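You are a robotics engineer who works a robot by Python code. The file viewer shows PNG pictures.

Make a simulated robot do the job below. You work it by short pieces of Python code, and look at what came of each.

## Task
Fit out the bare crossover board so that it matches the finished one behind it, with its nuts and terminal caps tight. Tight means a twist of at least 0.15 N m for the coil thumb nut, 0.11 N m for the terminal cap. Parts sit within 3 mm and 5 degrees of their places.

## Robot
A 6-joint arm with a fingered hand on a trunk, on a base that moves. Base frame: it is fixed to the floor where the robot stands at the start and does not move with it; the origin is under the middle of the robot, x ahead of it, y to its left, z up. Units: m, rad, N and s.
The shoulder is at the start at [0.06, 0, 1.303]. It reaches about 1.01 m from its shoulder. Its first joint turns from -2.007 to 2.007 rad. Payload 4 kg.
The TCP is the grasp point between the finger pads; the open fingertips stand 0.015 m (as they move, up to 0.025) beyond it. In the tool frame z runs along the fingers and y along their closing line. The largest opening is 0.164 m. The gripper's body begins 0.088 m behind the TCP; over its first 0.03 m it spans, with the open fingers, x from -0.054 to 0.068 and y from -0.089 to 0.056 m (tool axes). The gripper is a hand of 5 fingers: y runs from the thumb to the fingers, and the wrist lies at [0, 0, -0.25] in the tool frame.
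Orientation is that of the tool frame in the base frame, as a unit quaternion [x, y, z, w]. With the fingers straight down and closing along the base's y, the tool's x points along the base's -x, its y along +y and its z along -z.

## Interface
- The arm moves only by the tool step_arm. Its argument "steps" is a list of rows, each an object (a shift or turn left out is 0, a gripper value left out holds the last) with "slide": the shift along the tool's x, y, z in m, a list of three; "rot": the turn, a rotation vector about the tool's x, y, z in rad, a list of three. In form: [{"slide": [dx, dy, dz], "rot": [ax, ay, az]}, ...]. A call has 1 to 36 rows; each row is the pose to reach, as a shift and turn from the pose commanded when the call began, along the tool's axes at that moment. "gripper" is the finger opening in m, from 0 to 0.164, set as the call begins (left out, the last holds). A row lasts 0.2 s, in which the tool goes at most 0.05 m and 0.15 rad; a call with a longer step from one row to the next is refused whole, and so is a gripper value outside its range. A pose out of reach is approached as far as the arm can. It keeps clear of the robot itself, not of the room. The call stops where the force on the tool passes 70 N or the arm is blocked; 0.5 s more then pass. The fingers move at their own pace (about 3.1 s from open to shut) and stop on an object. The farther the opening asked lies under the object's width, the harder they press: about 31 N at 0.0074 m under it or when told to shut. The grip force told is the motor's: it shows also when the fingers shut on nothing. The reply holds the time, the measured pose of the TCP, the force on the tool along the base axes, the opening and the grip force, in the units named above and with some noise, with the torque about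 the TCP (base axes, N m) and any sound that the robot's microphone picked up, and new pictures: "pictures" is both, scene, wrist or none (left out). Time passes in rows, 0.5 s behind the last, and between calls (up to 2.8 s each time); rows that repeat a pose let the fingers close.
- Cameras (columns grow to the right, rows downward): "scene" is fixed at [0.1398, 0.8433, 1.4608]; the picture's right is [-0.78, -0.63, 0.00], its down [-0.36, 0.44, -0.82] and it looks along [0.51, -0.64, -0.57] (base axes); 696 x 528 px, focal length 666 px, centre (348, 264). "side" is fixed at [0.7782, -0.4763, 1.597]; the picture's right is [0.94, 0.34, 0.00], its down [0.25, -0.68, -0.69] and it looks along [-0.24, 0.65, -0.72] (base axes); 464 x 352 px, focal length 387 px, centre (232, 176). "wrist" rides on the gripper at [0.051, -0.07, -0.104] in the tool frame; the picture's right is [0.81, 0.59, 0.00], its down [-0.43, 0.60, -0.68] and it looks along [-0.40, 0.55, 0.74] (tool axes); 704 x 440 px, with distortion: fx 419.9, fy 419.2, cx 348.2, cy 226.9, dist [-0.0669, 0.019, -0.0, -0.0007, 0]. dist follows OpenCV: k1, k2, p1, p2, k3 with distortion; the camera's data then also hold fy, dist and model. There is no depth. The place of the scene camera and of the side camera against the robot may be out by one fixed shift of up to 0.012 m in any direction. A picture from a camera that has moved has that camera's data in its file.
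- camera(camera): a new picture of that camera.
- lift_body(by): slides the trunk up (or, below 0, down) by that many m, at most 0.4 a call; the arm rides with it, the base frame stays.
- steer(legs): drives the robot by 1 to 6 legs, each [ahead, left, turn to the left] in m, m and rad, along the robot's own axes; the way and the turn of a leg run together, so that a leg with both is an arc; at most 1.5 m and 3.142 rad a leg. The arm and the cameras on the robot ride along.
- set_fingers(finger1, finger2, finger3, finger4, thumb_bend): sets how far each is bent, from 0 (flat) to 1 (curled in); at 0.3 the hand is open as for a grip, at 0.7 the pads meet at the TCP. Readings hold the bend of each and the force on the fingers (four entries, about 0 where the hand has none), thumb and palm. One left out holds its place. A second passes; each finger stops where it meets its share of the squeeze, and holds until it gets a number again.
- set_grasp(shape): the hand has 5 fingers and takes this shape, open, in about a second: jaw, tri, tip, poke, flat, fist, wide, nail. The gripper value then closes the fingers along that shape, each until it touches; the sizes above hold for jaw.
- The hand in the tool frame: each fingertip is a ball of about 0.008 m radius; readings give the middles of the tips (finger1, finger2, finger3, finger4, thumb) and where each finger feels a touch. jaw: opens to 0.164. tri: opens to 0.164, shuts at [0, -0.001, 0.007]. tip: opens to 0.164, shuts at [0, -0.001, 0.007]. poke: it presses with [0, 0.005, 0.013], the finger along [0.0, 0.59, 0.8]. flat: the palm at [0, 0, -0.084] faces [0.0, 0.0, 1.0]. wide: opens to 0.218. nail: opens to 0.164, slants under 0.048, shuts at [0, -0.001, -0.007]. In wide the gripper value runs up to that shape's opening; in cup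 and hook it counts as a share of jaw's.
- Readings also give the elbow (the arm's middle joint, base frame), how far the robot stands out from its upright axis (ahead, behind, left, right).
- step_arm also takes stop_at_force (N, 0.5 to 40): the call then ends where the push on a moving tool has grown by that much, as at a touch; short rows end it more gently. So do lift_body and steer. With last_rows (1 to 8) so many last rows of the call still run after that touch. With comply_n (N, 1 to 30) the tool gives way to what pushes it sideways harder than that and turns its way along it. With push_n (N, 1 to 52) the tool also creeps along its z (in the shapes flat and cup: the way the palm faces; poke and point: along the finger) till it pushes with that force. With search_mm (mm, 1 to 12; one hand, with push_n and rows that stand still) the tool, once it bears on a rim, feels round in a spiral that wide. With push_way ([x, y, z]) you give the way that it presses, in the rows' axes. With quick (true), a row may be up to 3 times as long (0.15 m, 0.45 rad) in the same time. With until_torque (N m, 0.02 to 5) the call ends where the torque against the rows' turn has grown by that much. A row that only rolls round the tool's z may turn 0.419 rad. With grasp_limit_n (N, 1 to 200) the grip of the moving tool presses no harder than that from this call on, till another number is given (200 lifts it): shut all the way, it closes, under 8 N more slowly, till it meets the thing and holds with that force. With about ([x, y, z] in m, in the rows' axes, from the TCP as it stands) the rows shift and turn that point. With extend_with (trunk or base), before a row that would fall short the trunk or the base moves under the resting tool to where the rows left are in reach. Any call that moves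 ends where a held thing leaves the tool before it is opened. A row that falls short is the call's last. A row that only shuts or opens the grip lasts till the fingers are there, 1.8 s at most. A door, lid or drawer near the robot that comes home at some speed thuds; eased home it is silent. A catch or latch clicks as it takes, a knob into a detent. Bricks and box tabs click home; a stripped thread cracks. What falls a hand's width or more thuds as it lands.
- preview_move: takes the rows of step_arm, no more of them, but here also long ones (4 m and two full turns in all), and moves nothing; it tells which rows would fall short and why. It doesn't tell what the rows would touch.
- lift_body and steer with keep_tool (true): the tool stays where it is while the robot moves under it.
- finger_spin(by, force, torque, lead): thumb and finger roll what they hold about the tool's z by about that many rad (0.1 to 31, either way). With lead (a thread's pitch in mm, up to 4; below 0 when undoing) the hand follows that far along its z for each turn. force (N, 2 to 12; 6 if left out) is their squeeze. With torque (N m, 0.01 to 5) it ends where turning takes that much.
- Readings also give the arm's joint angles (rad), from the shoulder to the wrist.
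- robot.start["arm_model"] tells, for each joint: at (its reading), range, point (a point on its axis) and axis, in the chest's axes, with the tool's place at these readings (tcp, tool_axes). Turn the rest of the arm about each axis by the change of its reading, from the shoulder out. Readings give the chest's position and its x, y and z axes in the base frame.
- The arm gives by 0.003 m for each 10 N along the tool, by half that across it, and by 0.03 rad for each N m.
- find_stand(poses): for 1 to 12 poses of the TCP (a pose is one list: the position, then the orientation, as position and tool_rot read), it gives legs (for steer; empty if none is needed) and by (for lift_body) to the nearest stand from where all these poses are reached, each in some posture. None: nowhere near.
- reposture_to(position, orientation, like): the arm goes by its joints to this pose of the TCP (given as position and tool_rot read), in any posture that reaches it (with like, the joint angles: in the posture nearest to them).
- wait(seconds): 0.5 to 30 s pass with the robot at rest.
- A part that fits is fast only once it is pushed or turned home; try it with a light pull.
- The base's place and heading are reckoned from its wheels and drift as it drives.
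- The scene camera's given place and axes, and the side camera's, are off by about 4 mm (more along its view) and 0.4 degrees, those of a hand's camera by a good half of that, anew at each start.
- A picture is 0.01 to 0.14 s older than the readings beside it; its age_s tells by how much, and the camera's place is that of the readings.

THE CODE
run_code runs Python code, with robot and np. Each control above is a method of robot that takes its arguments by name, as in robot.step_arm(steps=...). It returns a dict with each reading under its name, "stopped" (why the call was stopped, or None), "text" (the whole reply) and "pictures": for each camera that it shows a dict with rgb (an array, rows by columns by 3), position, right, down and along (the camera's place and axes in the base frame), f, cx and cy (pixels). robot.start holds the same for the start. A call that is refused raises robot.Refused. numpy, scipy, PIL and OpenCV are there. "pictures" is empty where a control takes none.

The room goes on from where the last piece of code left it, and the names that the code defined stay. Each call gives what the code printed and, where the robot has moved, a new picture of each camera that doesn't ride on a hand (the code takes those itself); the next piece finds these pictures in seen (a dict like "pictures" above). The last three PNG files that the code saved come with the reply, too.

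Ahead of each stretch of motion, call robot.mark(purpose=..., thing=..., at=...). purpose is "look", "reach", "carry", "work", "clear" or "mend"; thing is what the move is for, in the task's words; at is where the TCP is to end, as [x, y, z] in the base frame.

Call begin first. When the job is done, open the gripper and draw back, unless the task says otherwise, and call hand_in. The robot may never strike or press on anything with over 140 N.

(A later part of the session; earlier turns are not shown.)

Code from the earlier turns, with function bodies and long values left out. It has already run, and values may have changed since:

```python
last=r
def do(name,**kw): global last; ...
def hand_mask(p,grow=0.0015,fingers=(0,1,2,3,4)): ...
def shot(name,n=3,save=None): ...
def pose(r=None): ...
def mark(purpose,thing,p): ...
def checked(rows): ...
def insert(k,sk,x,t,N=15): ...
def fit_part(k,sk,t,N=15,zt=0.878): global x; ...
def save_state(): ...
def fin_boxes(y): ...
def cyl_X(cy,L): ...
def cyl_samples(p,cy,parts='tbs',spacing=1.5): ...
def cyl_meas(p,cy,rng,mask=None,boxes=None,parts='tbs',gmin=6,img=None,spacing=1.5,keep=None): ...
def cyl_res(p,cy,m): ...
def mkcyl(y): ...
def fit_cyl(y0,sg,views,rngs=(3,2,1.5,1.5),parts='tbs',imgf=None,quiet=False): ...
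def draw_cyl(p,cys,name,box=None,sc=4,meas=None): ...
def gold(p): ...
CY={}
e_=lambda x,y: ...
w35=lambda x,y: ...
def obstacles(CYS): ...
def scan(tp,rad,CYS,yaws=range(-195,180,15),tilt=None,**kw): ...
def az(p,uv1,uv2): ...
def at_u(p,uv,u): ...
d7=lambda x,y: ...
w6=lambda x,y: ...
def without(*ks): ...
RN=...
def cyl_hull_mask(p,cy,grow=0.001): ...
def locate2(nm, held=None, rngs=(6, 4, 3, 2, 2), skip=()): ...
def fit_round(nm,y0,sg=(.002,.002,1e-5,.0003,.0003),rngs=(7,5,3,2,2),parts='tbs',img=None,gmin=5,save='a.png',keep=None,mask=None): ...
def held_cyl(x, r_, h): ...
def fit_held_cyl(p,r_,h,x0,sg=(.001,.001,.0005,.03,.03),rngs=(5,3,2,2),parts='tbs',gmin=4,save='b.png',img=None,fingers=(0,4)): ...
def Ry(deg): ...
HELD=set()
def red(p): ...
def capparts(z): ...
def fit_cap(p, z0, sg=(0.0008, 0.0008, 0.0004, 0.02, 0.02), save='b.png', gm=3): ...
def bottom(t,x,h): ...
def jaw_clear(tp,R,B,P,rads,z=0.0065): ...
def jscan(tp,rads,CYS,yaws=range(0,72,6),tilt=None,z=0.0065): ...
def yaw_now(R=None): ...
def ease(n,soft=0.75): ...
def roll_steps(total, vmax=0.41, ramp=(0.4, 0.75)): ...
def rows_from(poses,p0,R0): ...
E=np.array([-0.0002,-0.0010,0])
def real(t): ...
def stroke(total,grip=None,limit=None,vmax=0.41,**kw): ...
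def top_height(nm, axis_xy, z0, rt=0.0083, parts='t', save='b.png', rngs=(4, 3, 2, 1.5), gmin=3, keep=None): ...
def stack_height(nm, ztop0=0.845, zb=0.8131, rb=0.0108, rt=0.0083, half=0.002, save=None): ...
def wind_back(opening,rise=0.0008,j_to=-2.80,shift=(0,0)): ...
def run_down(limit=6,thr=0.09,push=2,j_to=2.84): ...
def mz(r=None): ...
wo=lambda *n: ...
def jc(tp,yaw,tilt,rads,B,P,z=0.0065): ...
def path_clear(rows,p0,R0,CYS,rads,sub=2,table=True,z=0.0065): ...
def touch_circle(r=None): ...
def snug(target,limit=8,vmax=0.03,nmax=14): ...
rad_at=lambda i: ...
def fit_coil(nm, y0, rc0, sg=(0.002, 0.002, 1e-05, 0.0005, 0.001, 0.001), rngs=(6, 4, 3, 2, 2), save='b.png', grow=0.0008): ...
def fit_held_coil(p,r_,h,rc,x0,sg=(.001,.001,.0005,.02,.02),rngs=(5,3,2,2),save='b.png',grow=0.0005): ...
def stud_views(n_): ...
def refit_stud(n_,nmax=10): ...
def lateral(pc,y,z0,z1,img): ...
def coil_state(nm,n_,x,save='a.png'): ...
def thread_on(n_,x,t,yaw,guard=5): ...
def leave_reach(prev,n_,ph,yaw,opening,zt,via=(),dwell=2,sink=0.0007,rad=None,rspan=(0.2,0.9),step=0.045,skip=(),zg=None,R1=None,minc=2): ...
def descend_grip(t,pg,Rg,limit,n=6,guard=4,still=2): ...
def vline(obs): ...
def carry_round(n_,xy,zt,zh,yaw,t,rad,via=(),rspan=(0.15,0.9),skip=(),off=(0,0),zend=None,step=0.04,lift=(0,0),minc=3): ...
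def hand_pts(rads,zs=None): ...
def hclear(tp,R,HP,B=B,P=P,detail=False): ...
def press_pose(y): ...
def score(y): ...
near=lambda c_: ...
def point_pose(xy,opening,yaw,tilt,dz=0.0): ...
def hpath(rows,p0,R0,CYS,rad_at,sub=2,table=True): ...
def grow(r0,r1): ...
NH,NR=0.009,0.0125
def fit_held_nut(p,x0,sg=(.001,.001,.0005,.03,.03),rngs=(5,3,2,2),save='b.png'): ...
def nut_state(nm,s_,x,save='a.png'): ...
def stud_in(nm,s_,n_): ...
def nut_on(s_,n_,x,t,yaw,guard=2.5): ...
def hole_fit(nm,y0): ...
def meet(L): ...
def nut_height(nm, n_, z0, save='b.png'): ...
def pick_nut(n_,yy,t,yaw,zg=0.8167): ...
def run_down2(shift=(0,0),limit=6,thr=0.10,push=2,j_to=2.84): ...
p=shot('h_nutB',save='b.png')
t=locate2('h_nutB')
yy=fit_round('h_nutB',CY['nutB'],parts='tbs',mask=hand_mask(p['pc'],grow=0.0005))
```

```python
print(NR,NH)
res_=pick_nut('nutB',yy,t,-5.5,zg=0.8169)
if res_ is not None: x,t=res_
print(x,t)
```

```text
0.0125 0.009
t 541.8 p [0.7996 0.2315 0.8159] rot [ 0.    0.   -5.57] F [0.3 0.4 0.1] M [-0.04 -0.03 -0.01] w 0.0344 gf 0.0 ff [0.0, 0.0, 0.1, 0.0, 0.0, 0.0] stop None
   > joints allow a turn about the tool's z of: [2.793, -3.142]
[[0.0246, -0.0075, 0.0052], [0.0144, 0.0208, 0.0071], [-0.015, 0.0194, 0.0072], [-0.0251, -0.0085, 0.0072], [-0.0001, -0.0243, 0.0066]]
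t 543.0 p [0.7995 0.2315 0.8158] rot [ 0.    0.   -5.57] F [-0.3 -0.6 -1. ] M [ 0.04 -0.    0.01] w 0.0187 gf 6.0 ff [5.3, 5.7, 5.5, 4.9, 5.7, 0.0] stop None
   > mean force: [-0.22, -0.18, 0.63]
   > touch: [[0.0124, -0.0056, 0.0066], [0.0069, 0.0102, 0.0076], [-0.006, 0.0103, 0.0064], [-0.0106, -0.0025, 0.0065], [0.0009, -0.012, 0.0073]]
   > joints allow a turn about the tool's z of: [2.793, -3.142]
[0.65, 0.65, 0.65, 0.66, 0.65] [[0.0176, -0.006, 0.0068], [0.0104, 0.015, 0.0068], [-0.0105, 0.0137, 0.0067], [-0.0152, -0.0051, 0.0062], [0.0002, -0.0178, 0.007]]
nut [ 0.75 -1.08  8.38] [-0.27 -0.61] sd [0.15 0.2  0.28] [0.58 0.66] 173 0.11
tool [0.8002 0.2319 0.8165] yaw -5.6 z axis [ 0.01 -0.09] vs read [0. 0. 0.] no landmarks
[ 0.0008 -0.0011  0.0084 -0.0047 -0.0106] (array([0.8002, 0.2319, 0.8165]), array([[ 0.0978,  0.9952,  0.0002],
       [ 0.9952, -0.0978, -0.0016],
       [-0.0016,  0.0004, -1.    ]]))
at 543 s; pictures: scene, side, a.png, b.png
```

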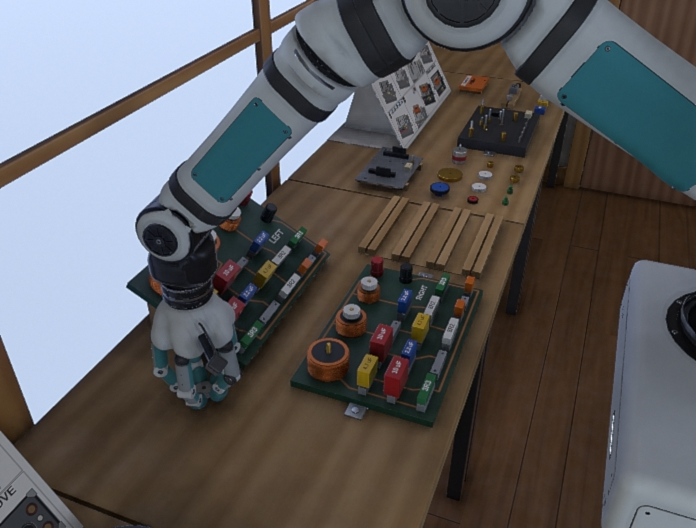

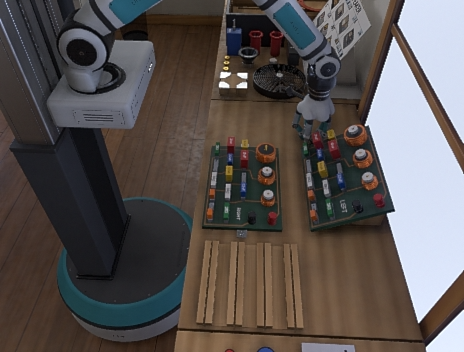

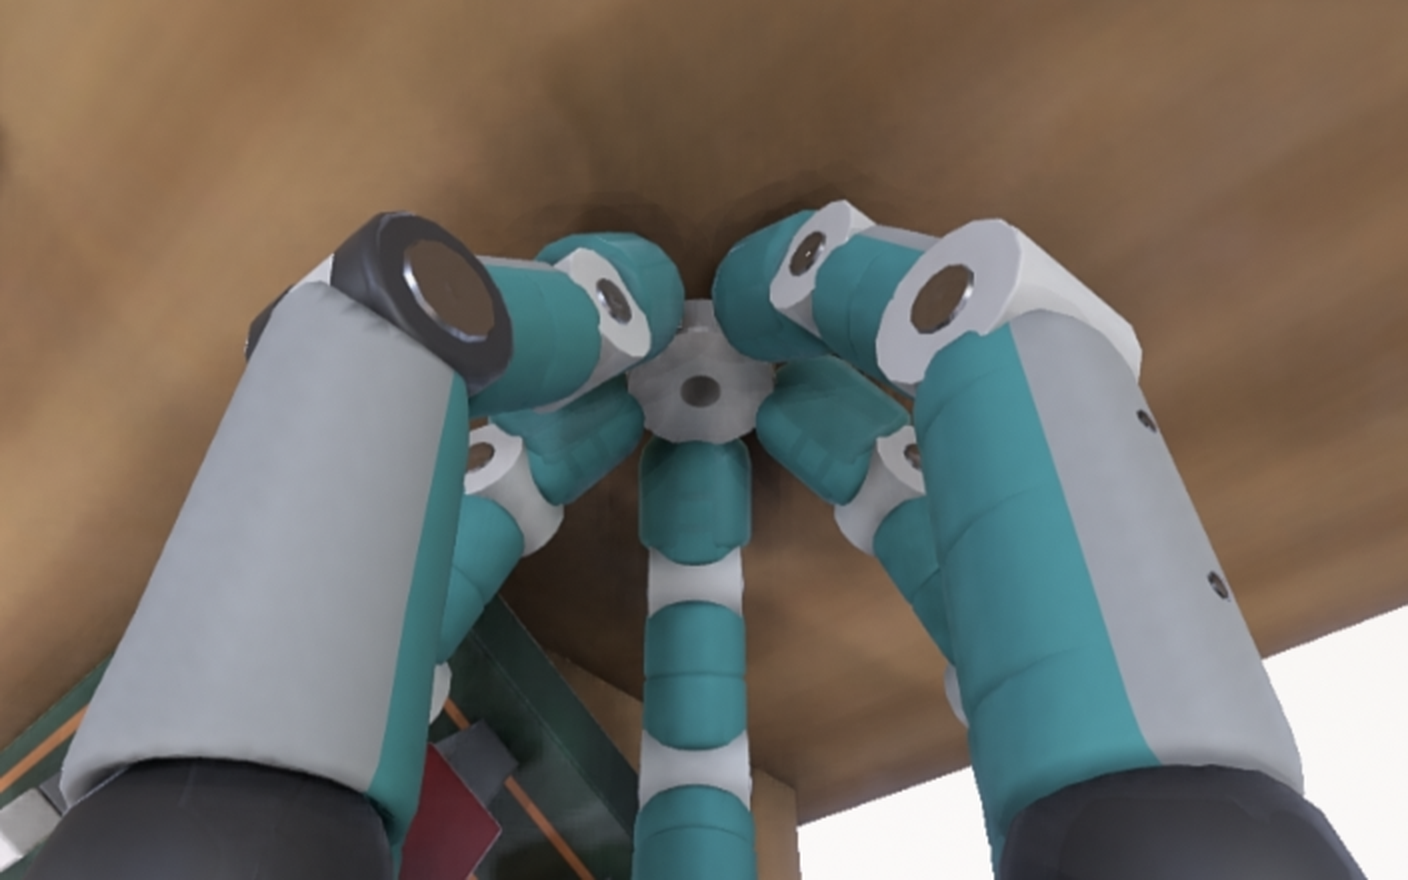

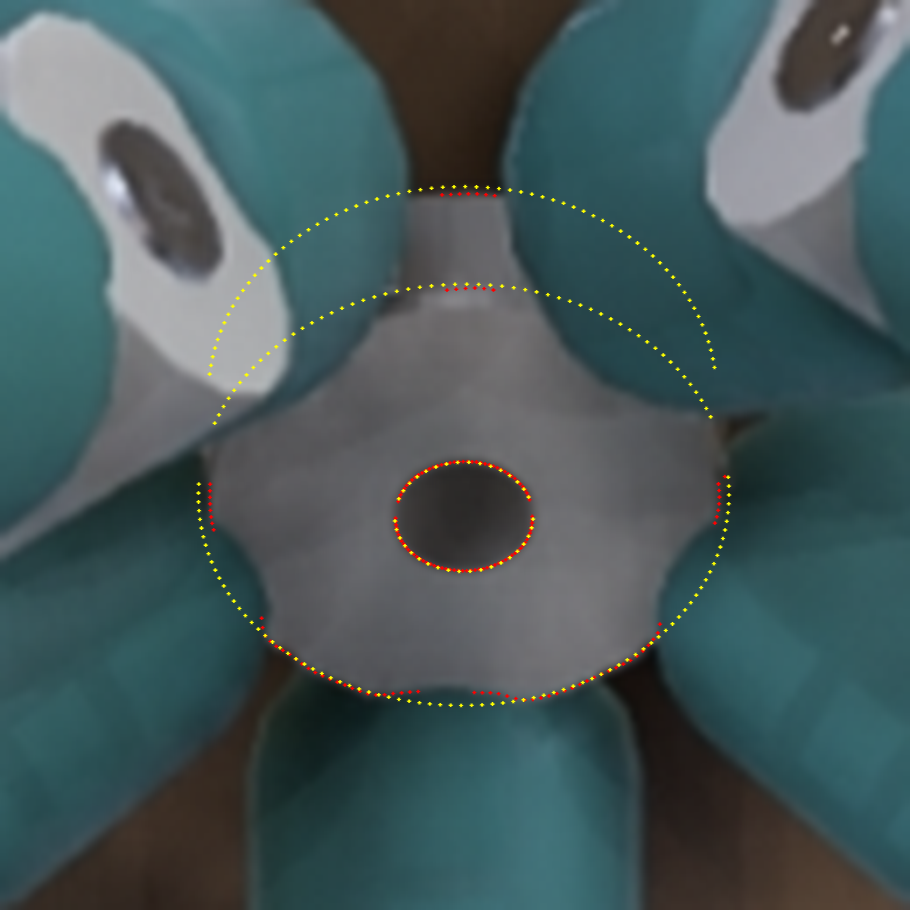

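```python
t=(t[0]+np.array([-0.0008,-0.0004,-0.0003]),t[1])
r=carry_round('nutB',CY['stud1'][:2],0.893,0.881,155,t,0.018,via=[(0.735,0.222)],off=x[:2]-E[:2],lift=(-0.005,0.005),rspan=(0.15,0.97),zend=0.861)
x,t,b=nut_state('i','stud1',x)
```

```text
33 rows, clearance (10.9, 'f3', 'fboard', 0)
t 549.9 p [0.6621 0.1361 0.8821] rot [  0.19  -0.26 155.21] F [-0.1  1.  -0.5] M [ 0.03 -0.02 -0.01] w 0.018 gf 6.1 ff [6.7, 6.4, 6.5, 4.7, 6.9, 0.1] stop None
   > touch: [[0.0119, -0.005, 0.0065], [0.0067, 0.0102, 0.0071], [-0.0068, 0.0097, 0.0066], [-0.0111, -0.0039, 0.0068], [0.0004, -0.013, 0.0068]]
   > joints allow a turn about the tool's z of: [5.76, -0.175]
[0.077, 0.456, 0.0, 2.08, 0.005, 0.606, -2.791]
nut [ 0.37 -0.98  8.66] [ 0.02 -0.54] sd [0.18 0.24 0.34] [0.64 0.73] 159 0.12
tool [0.6606 0.1362 0.8814] yaw 155.1 z axis [-0.25  0.13] vs read [-1.51  0.28 -0.89] n 514 res 0.20
nut bottom [0.6613 0.1355 0.8683] off [ 1.74 -0.27] axis [ 0.   -0.61]
at 550 s; pictures: scene, side, a.png, b.png
```

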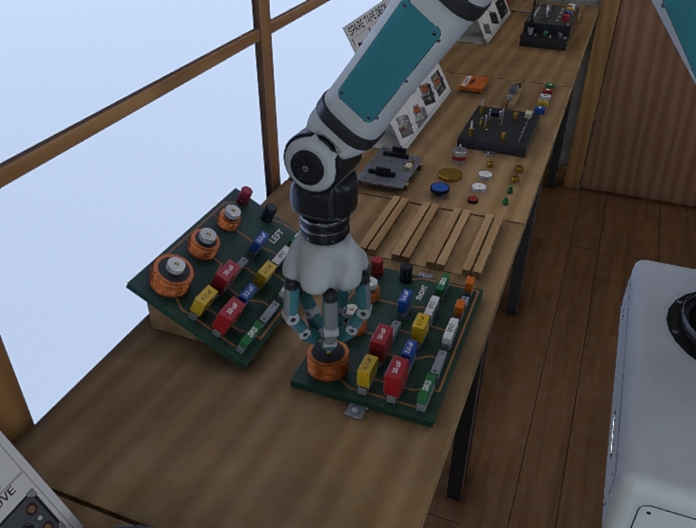

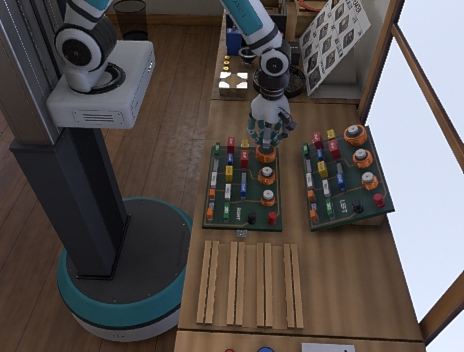

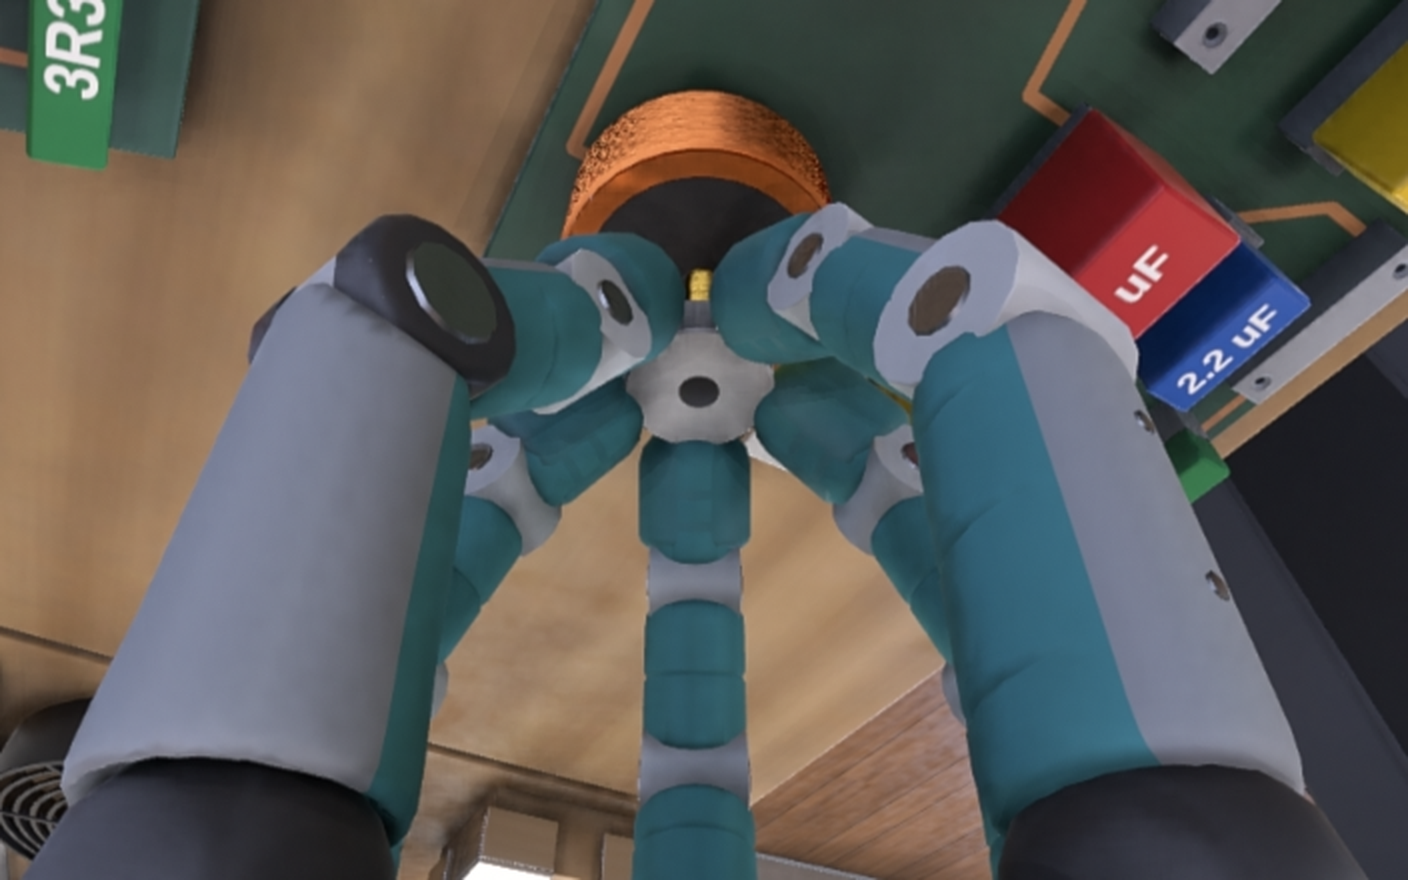

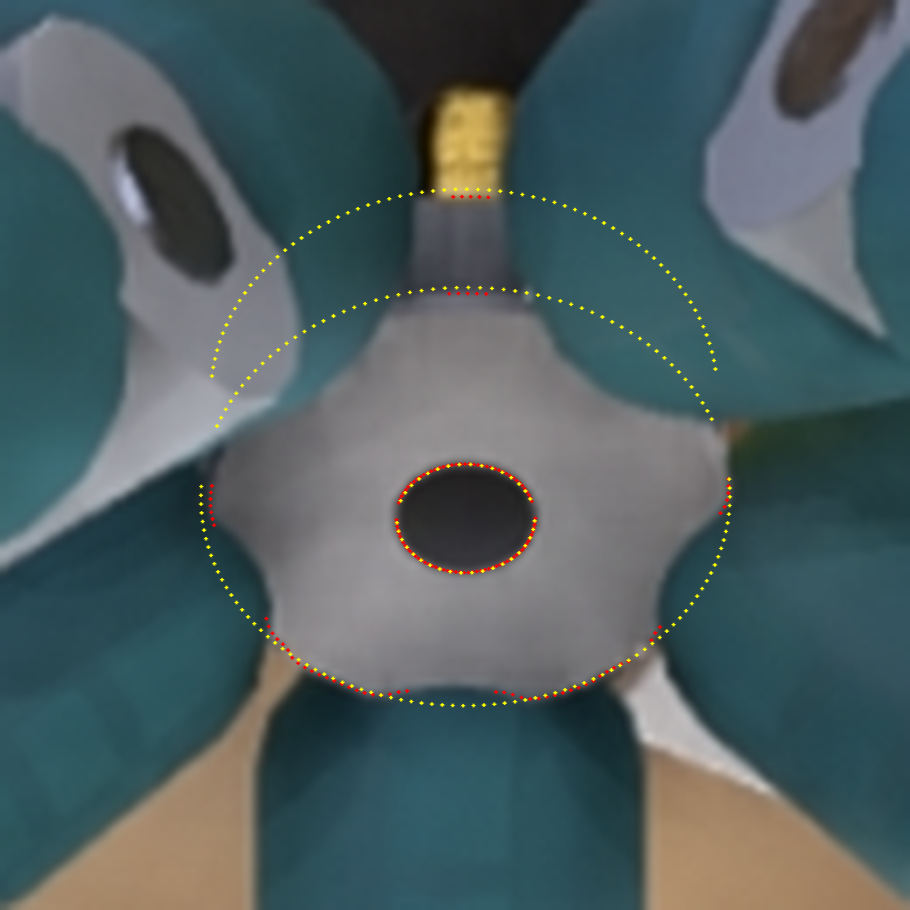

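```python
r=nut_on('stud1','big',x,t,155)
x,t,b=nut_state('i','stud1',x)
y=nut_height('i','big',0.857,save=None)
```

```text
t 552.5 p [0.6604 0.1362 0.862 ] rot [ -0.42  -0.5  155.04] F [-0.4 -2.3 -1.1] M [ 0.01 -0.01  0.04] w 0.018 gf 6.7 ff [6.8, 6.7, 6.3, 4.0, 7.5, 0.1] stop stopped in row 10: the force on the tool changed by as much as was asked; the commanded pose now lies on the row's line, as far along as the tool got
   > touch: [[0.012, -0.0049, 0.0072], [0.0065, 0.01, 0.0068], [-0.0071, 0.0108, 0.0077], [-0.0106, -0.0038, 0.0073], [0.0009, -0.0125, 0.0065]]
   > joints allow a turn about the tool's z of: [5.76, -0.175]
   > stopped in row 10: the force on the tool changed by as much as was asked; the commanded pose now lies on the row's line, as far along as the tool got
nut [ 0.31 -0.9   8.93] [-0.89  0.14] sd [0.18 0.24 0.34] [0.62 0.67] 160 0.1
tool [0.6588 0.1367 0.862 ] yaw 155.1 z axis [0.19 0.22] vs read [-1.92  0.5  -0.54] n 441 res 0.19
nut bottom [0.6595 0.1361 0.8486] off [-0.07  0.3 ] axis [ 0.68 -0.47]
axis off the hand [ 0.34 -0.32] nut top 0.8577 over coil 15.78 res 0.3 [0, 1, 2, 3]
at 552 s; pictures: scene, side, a.png, b.png
```

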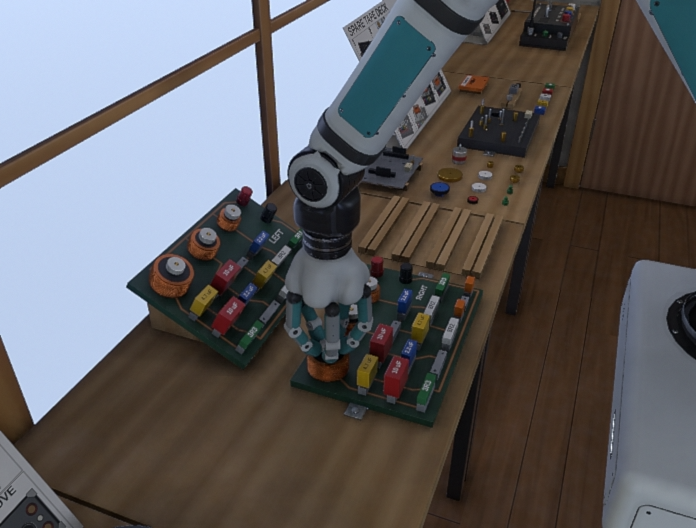

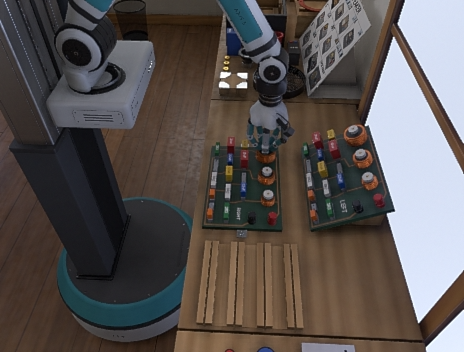

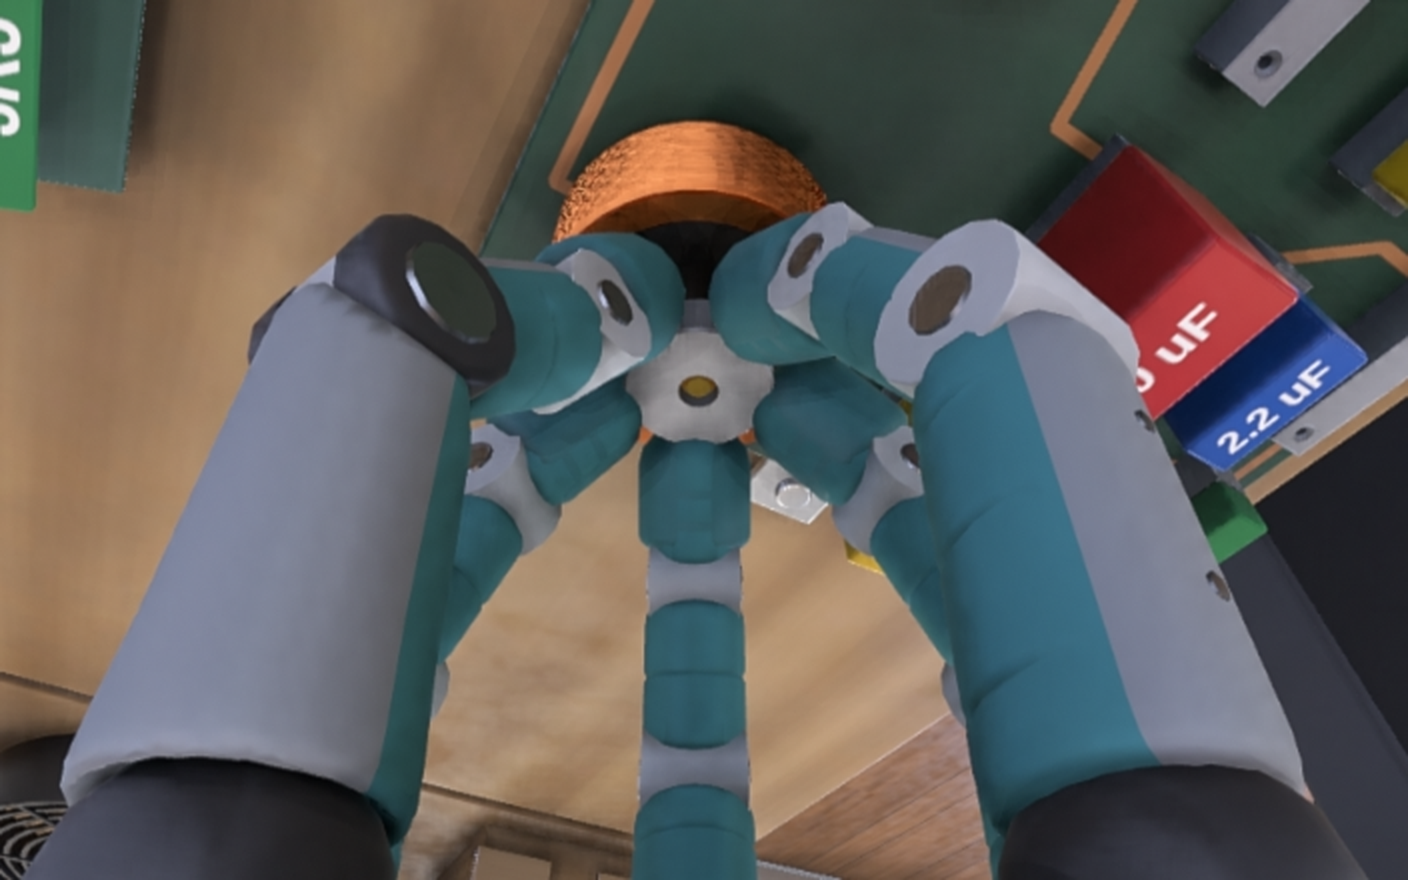

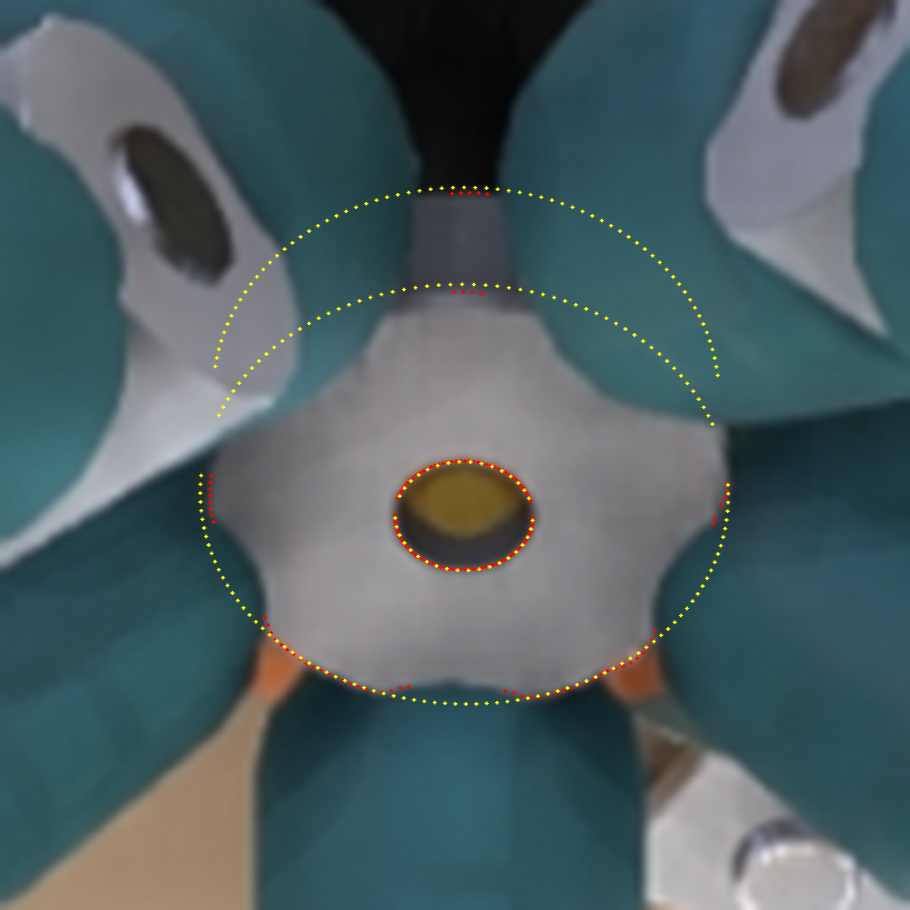

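```python
mark('work',RN['nutB'],np.r_[CY['stud1'][:2],0.859])
j0=last['joint angles'][6]
r=do('step_arm',steps=[{'rot':[0,0,0]}]+[{'rot':[0,0,float(a)]} for a in roll_steps(2.84-j0)],push_n=2.5,until_torque=0.09)
print('turned',r['joint angles'][6]-j0)
p=shot('j',save=None);y=nut_height('j','big',0.857,save=None)
if r['stopped'] is None:
    r=wind_back(0.034,rise=float(np.clip(0.860-(pose()[0][2]-0.0012),0,0.004)))
    p=shot('j',save='a.png');y=nut_height('j','big',0.8565)
```

```text
t 557.5 p [0.6608 0.1355 0.8609] rot [   0.24   -0.04 -167.66] F [ 0.5 -0.7  1.2] M [ 0.01 -0.   -0.03] w 0.0191 gf 5.9 ff [6.9, 7.6, 5.9, 5.0, 7.4, 0.0] stop None
   > touch: [[0.0119, -0.0045, 0.0069], [0.0068, 0.0093, 0.0068], [-0.0061, 0.011, 0.0066], [-0.0109, -0.0037, 0.0056], [0.0009, -0.0121, 0.0063]]
   > joints allow a turn about the tool's z of: [0.175, -5.76]
turned 5.646
axis off the hand [ 0.41 -0.17] nut top 0.8573 over coil 15.29 res 0.16 [0, 1, 2, 3]
t 562.5 p [0.6593 0.1373 0.8611] rot [ -0.29  -0.41 156.01] F [-0.5 -0.3 -0.2] M [-0.01  0.01 -0.03] w 0.0358 gf 0.0 ff [0.1, 0.1, 0.0, 0.1, 0.1, 0.0] stop None
   > joints allow a turn about the tool's z of: [5.76, -0.175]
axis off the hand [ 1.15 -0.42] nut top 0.8568 over coil 14.85 res 0.32 [0, 1, 2, 3]
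at 563 s; pictures: scene, side, a.png, b.png
```

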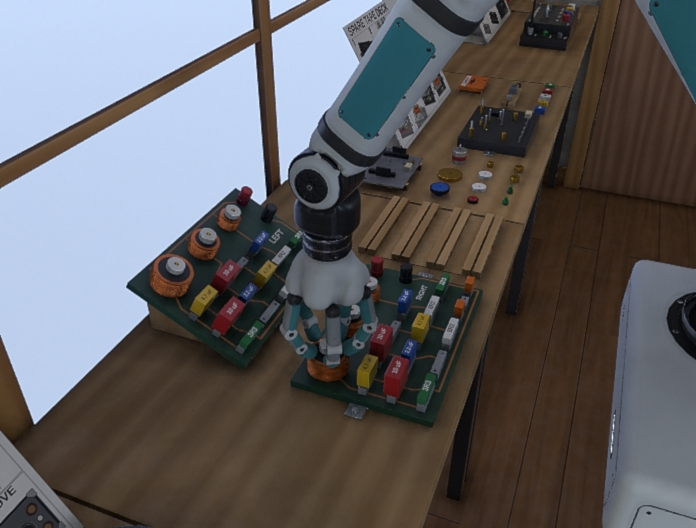

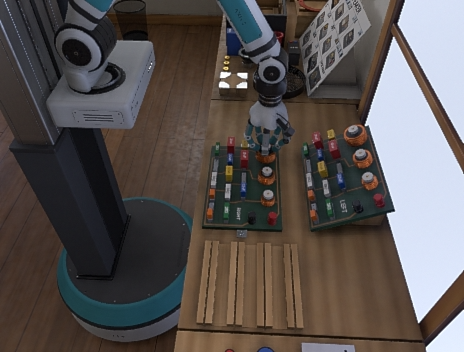

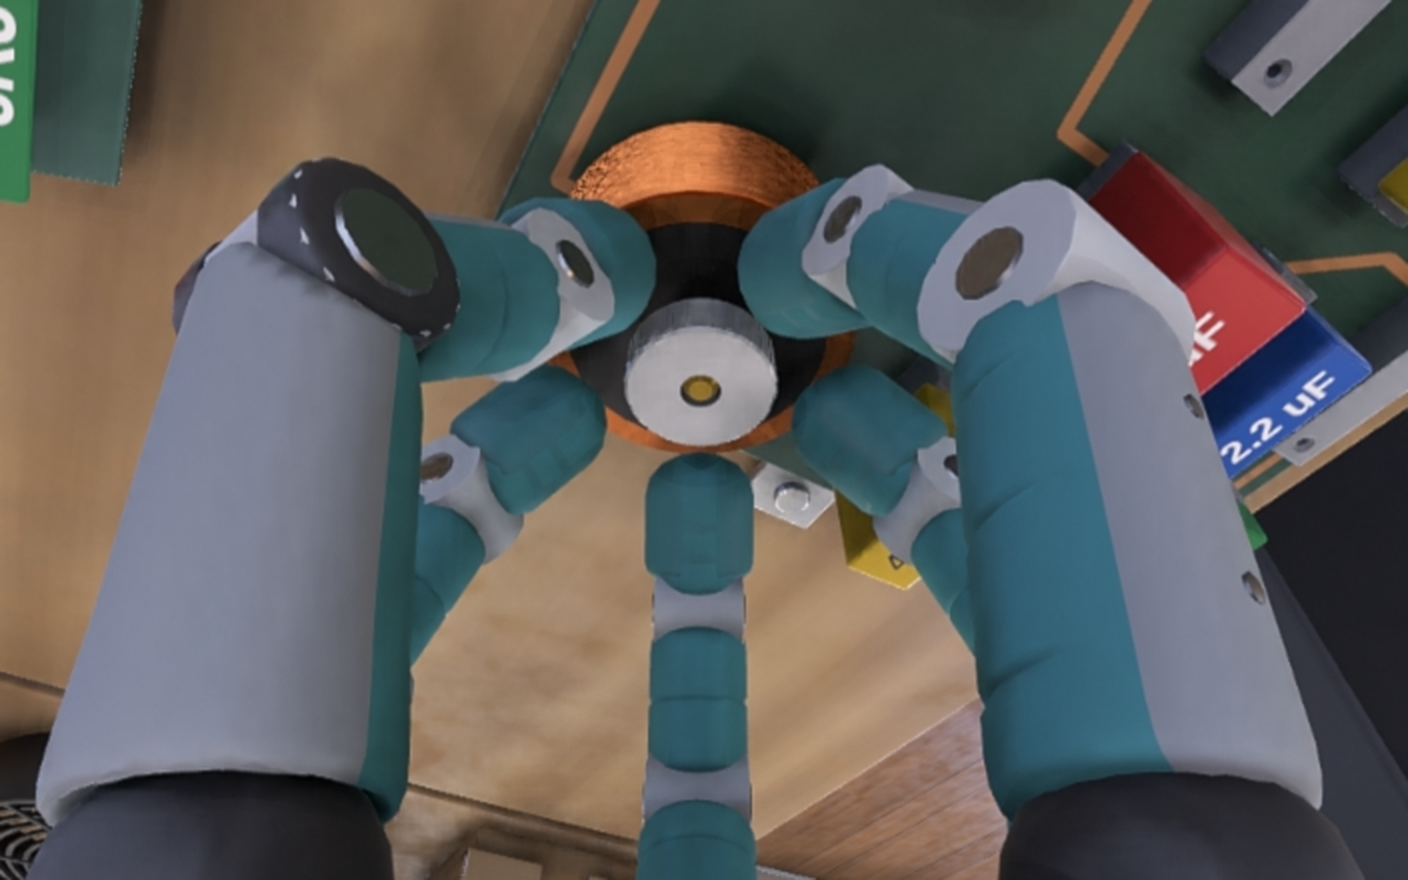

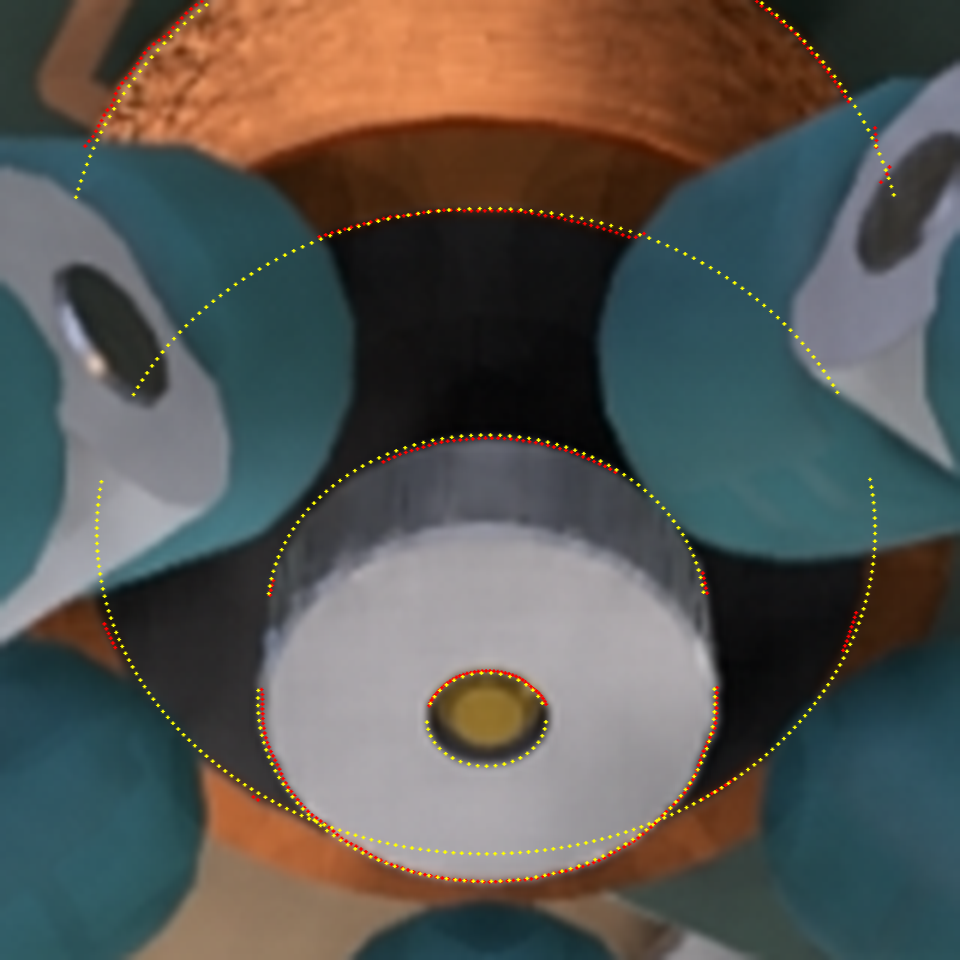

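```python
r=run_down2(shift=0.65*(y[:2]-E[:2]));print(mz())
if r['stopped'] is None:
    r=wind_back(0.034,rise=float(np.clip(0.859-(pose()[0][2]-0.0006),0,0.004)))
p=shot('j',save='a.png');y=nut_height('j','big',0.856)
```

```text
t 568.9 p [0.6601 0.1361 0.8583] rot [   0.34   -0.17 -168.17] F [ 0.3 -0.8  3.3] M [-0.02 -0.    0.02] w 0.021 gf 6.1 ff [6.0, 6.7, 5.0, 6.4, 6.3, 0.0] stop None
   > touch: [[0.0111, -0.0044, 0.0059], [0.0068, 0.0099, 0.0074], [-0.0076, 0.0099, 0.0064], [-0.0107, -0.0041, 0.0066], [-0.0008, -0.0117, 0.0062]]
   > joints allow a turn about the tool's z of: [0.175, -5.76]
turned 5.67
0.02
t 573.7 p [0.6606 0.1373 0.8602] rot [ -0.55  -0.6  156.42] F [-0.2 -0.6 -0.1] M [-0.01 -0.04  0.03] w 0.0334 gf 0.1 ff [0.1, 0.0, 0.0, 0.0, 0.1, 0.0] stop None
   > joints allow a turn about the tool's z of: [5.76, -0.175]
axis off the hand [ 0.75 -0.11] nut top 0.8558 over coil 13.89 res 0.35 [0, 1, 2, 3]
at 574 s; pictures: scene, side, a.png, b.png
```

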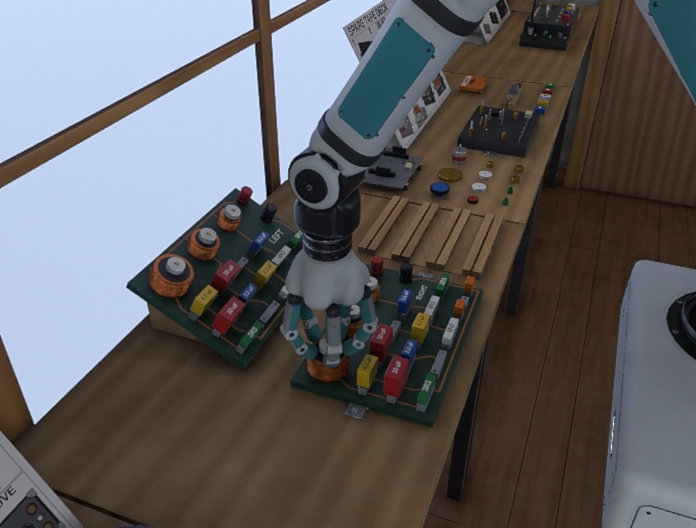

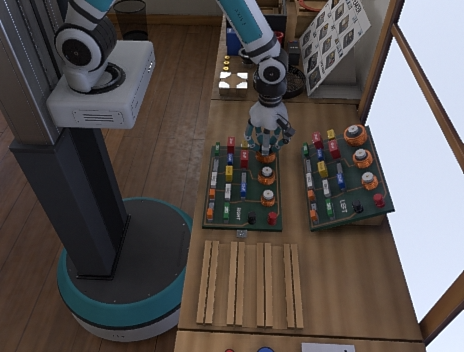

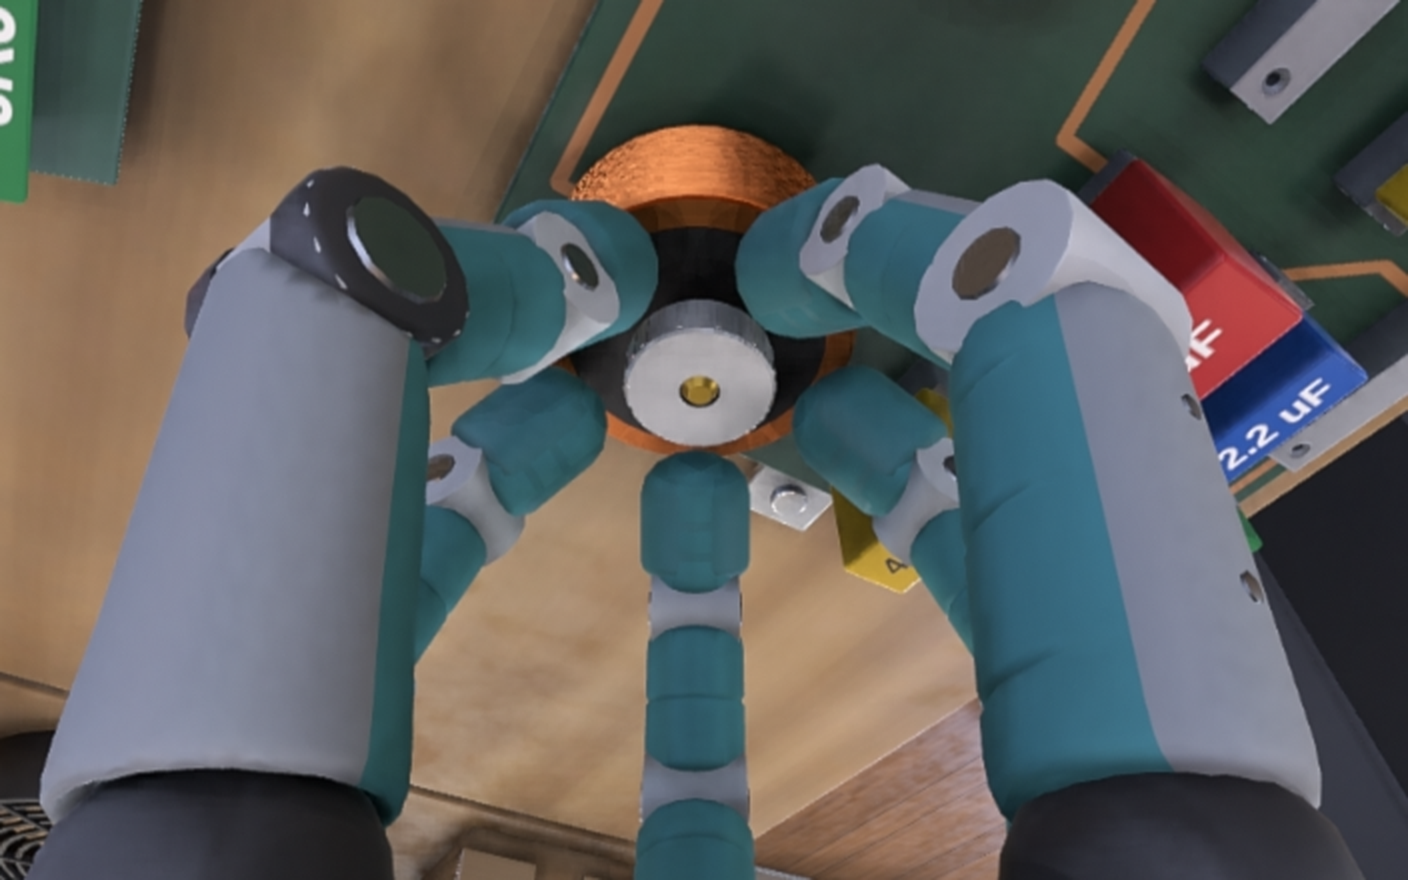

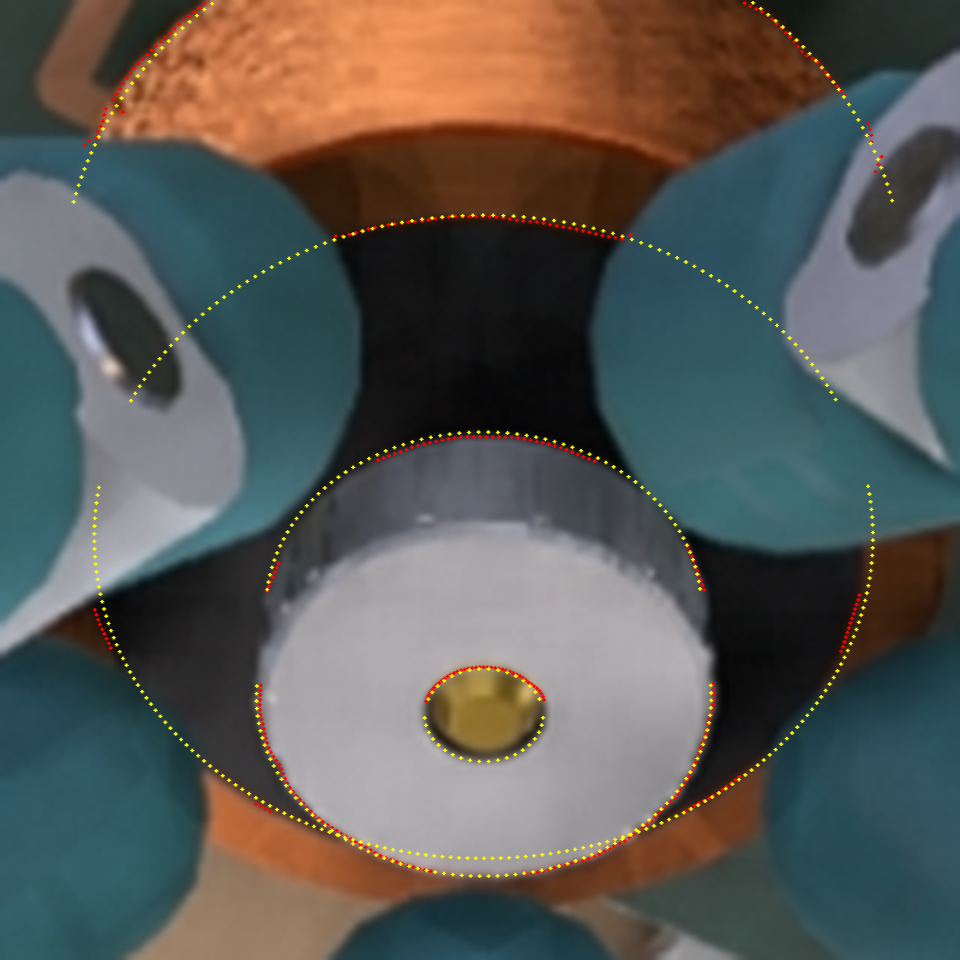

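```python
r=run_down2(shift=0.5*(y[:2]-E[:2]));print(mz())
if r['stopped'] is None:
    r=wind_back(0.034,rise=float(np.clip(0.8585-(pose()[0][2]-0.0006),0,0.004)),j_to=-1.7)
p=shot('j',save='a.png');y=nut_height('j','big',0.855)
```

```text
t 579.9 p [0.66   0.1358 0.8574] rot [   0.45    0.54 -168.33] F [ 0.6 -1.2  2.9] M [0.02 0.   0.07] w 0.0206 gf 5.9 ff [5.6, 6.1, 5.2, 7.6, 6.2, 0.1] stop None
   > touch: [[0.0114, -0.0034, 0.0071], [0.0086, 0.0099, 0.0059], [-0.0071, 0.0097, 0.006], [-0.0125, -0.0041, 0.0095], [0.0003, -0.0124, 0.0059]]
   > joints allow a turn about the tool's z of: [0.175, -5.76]
turned 5.66
0.07
t 584.1 p [0.6607 0.135  0.858 ] rot [-0.26 -0.51 92.31] F [ 0.6 -0.3 -0.4] M [ 0.02 -0.04 -0.03] w 0.034 gf 0.1 ff [0.0, 0.0, 0.0, 0.0, 0.1, 0.0] stop None
   > joints allow a turn about the tool's z of: [4.712, -1.222]
axis off the hand [-0.38  0.85] nut top 0.8542 over coil 12.26 res 0.27 [0, 1, 2, 3]
at 584 s; pictures: scene, side, a.png, b.png
```

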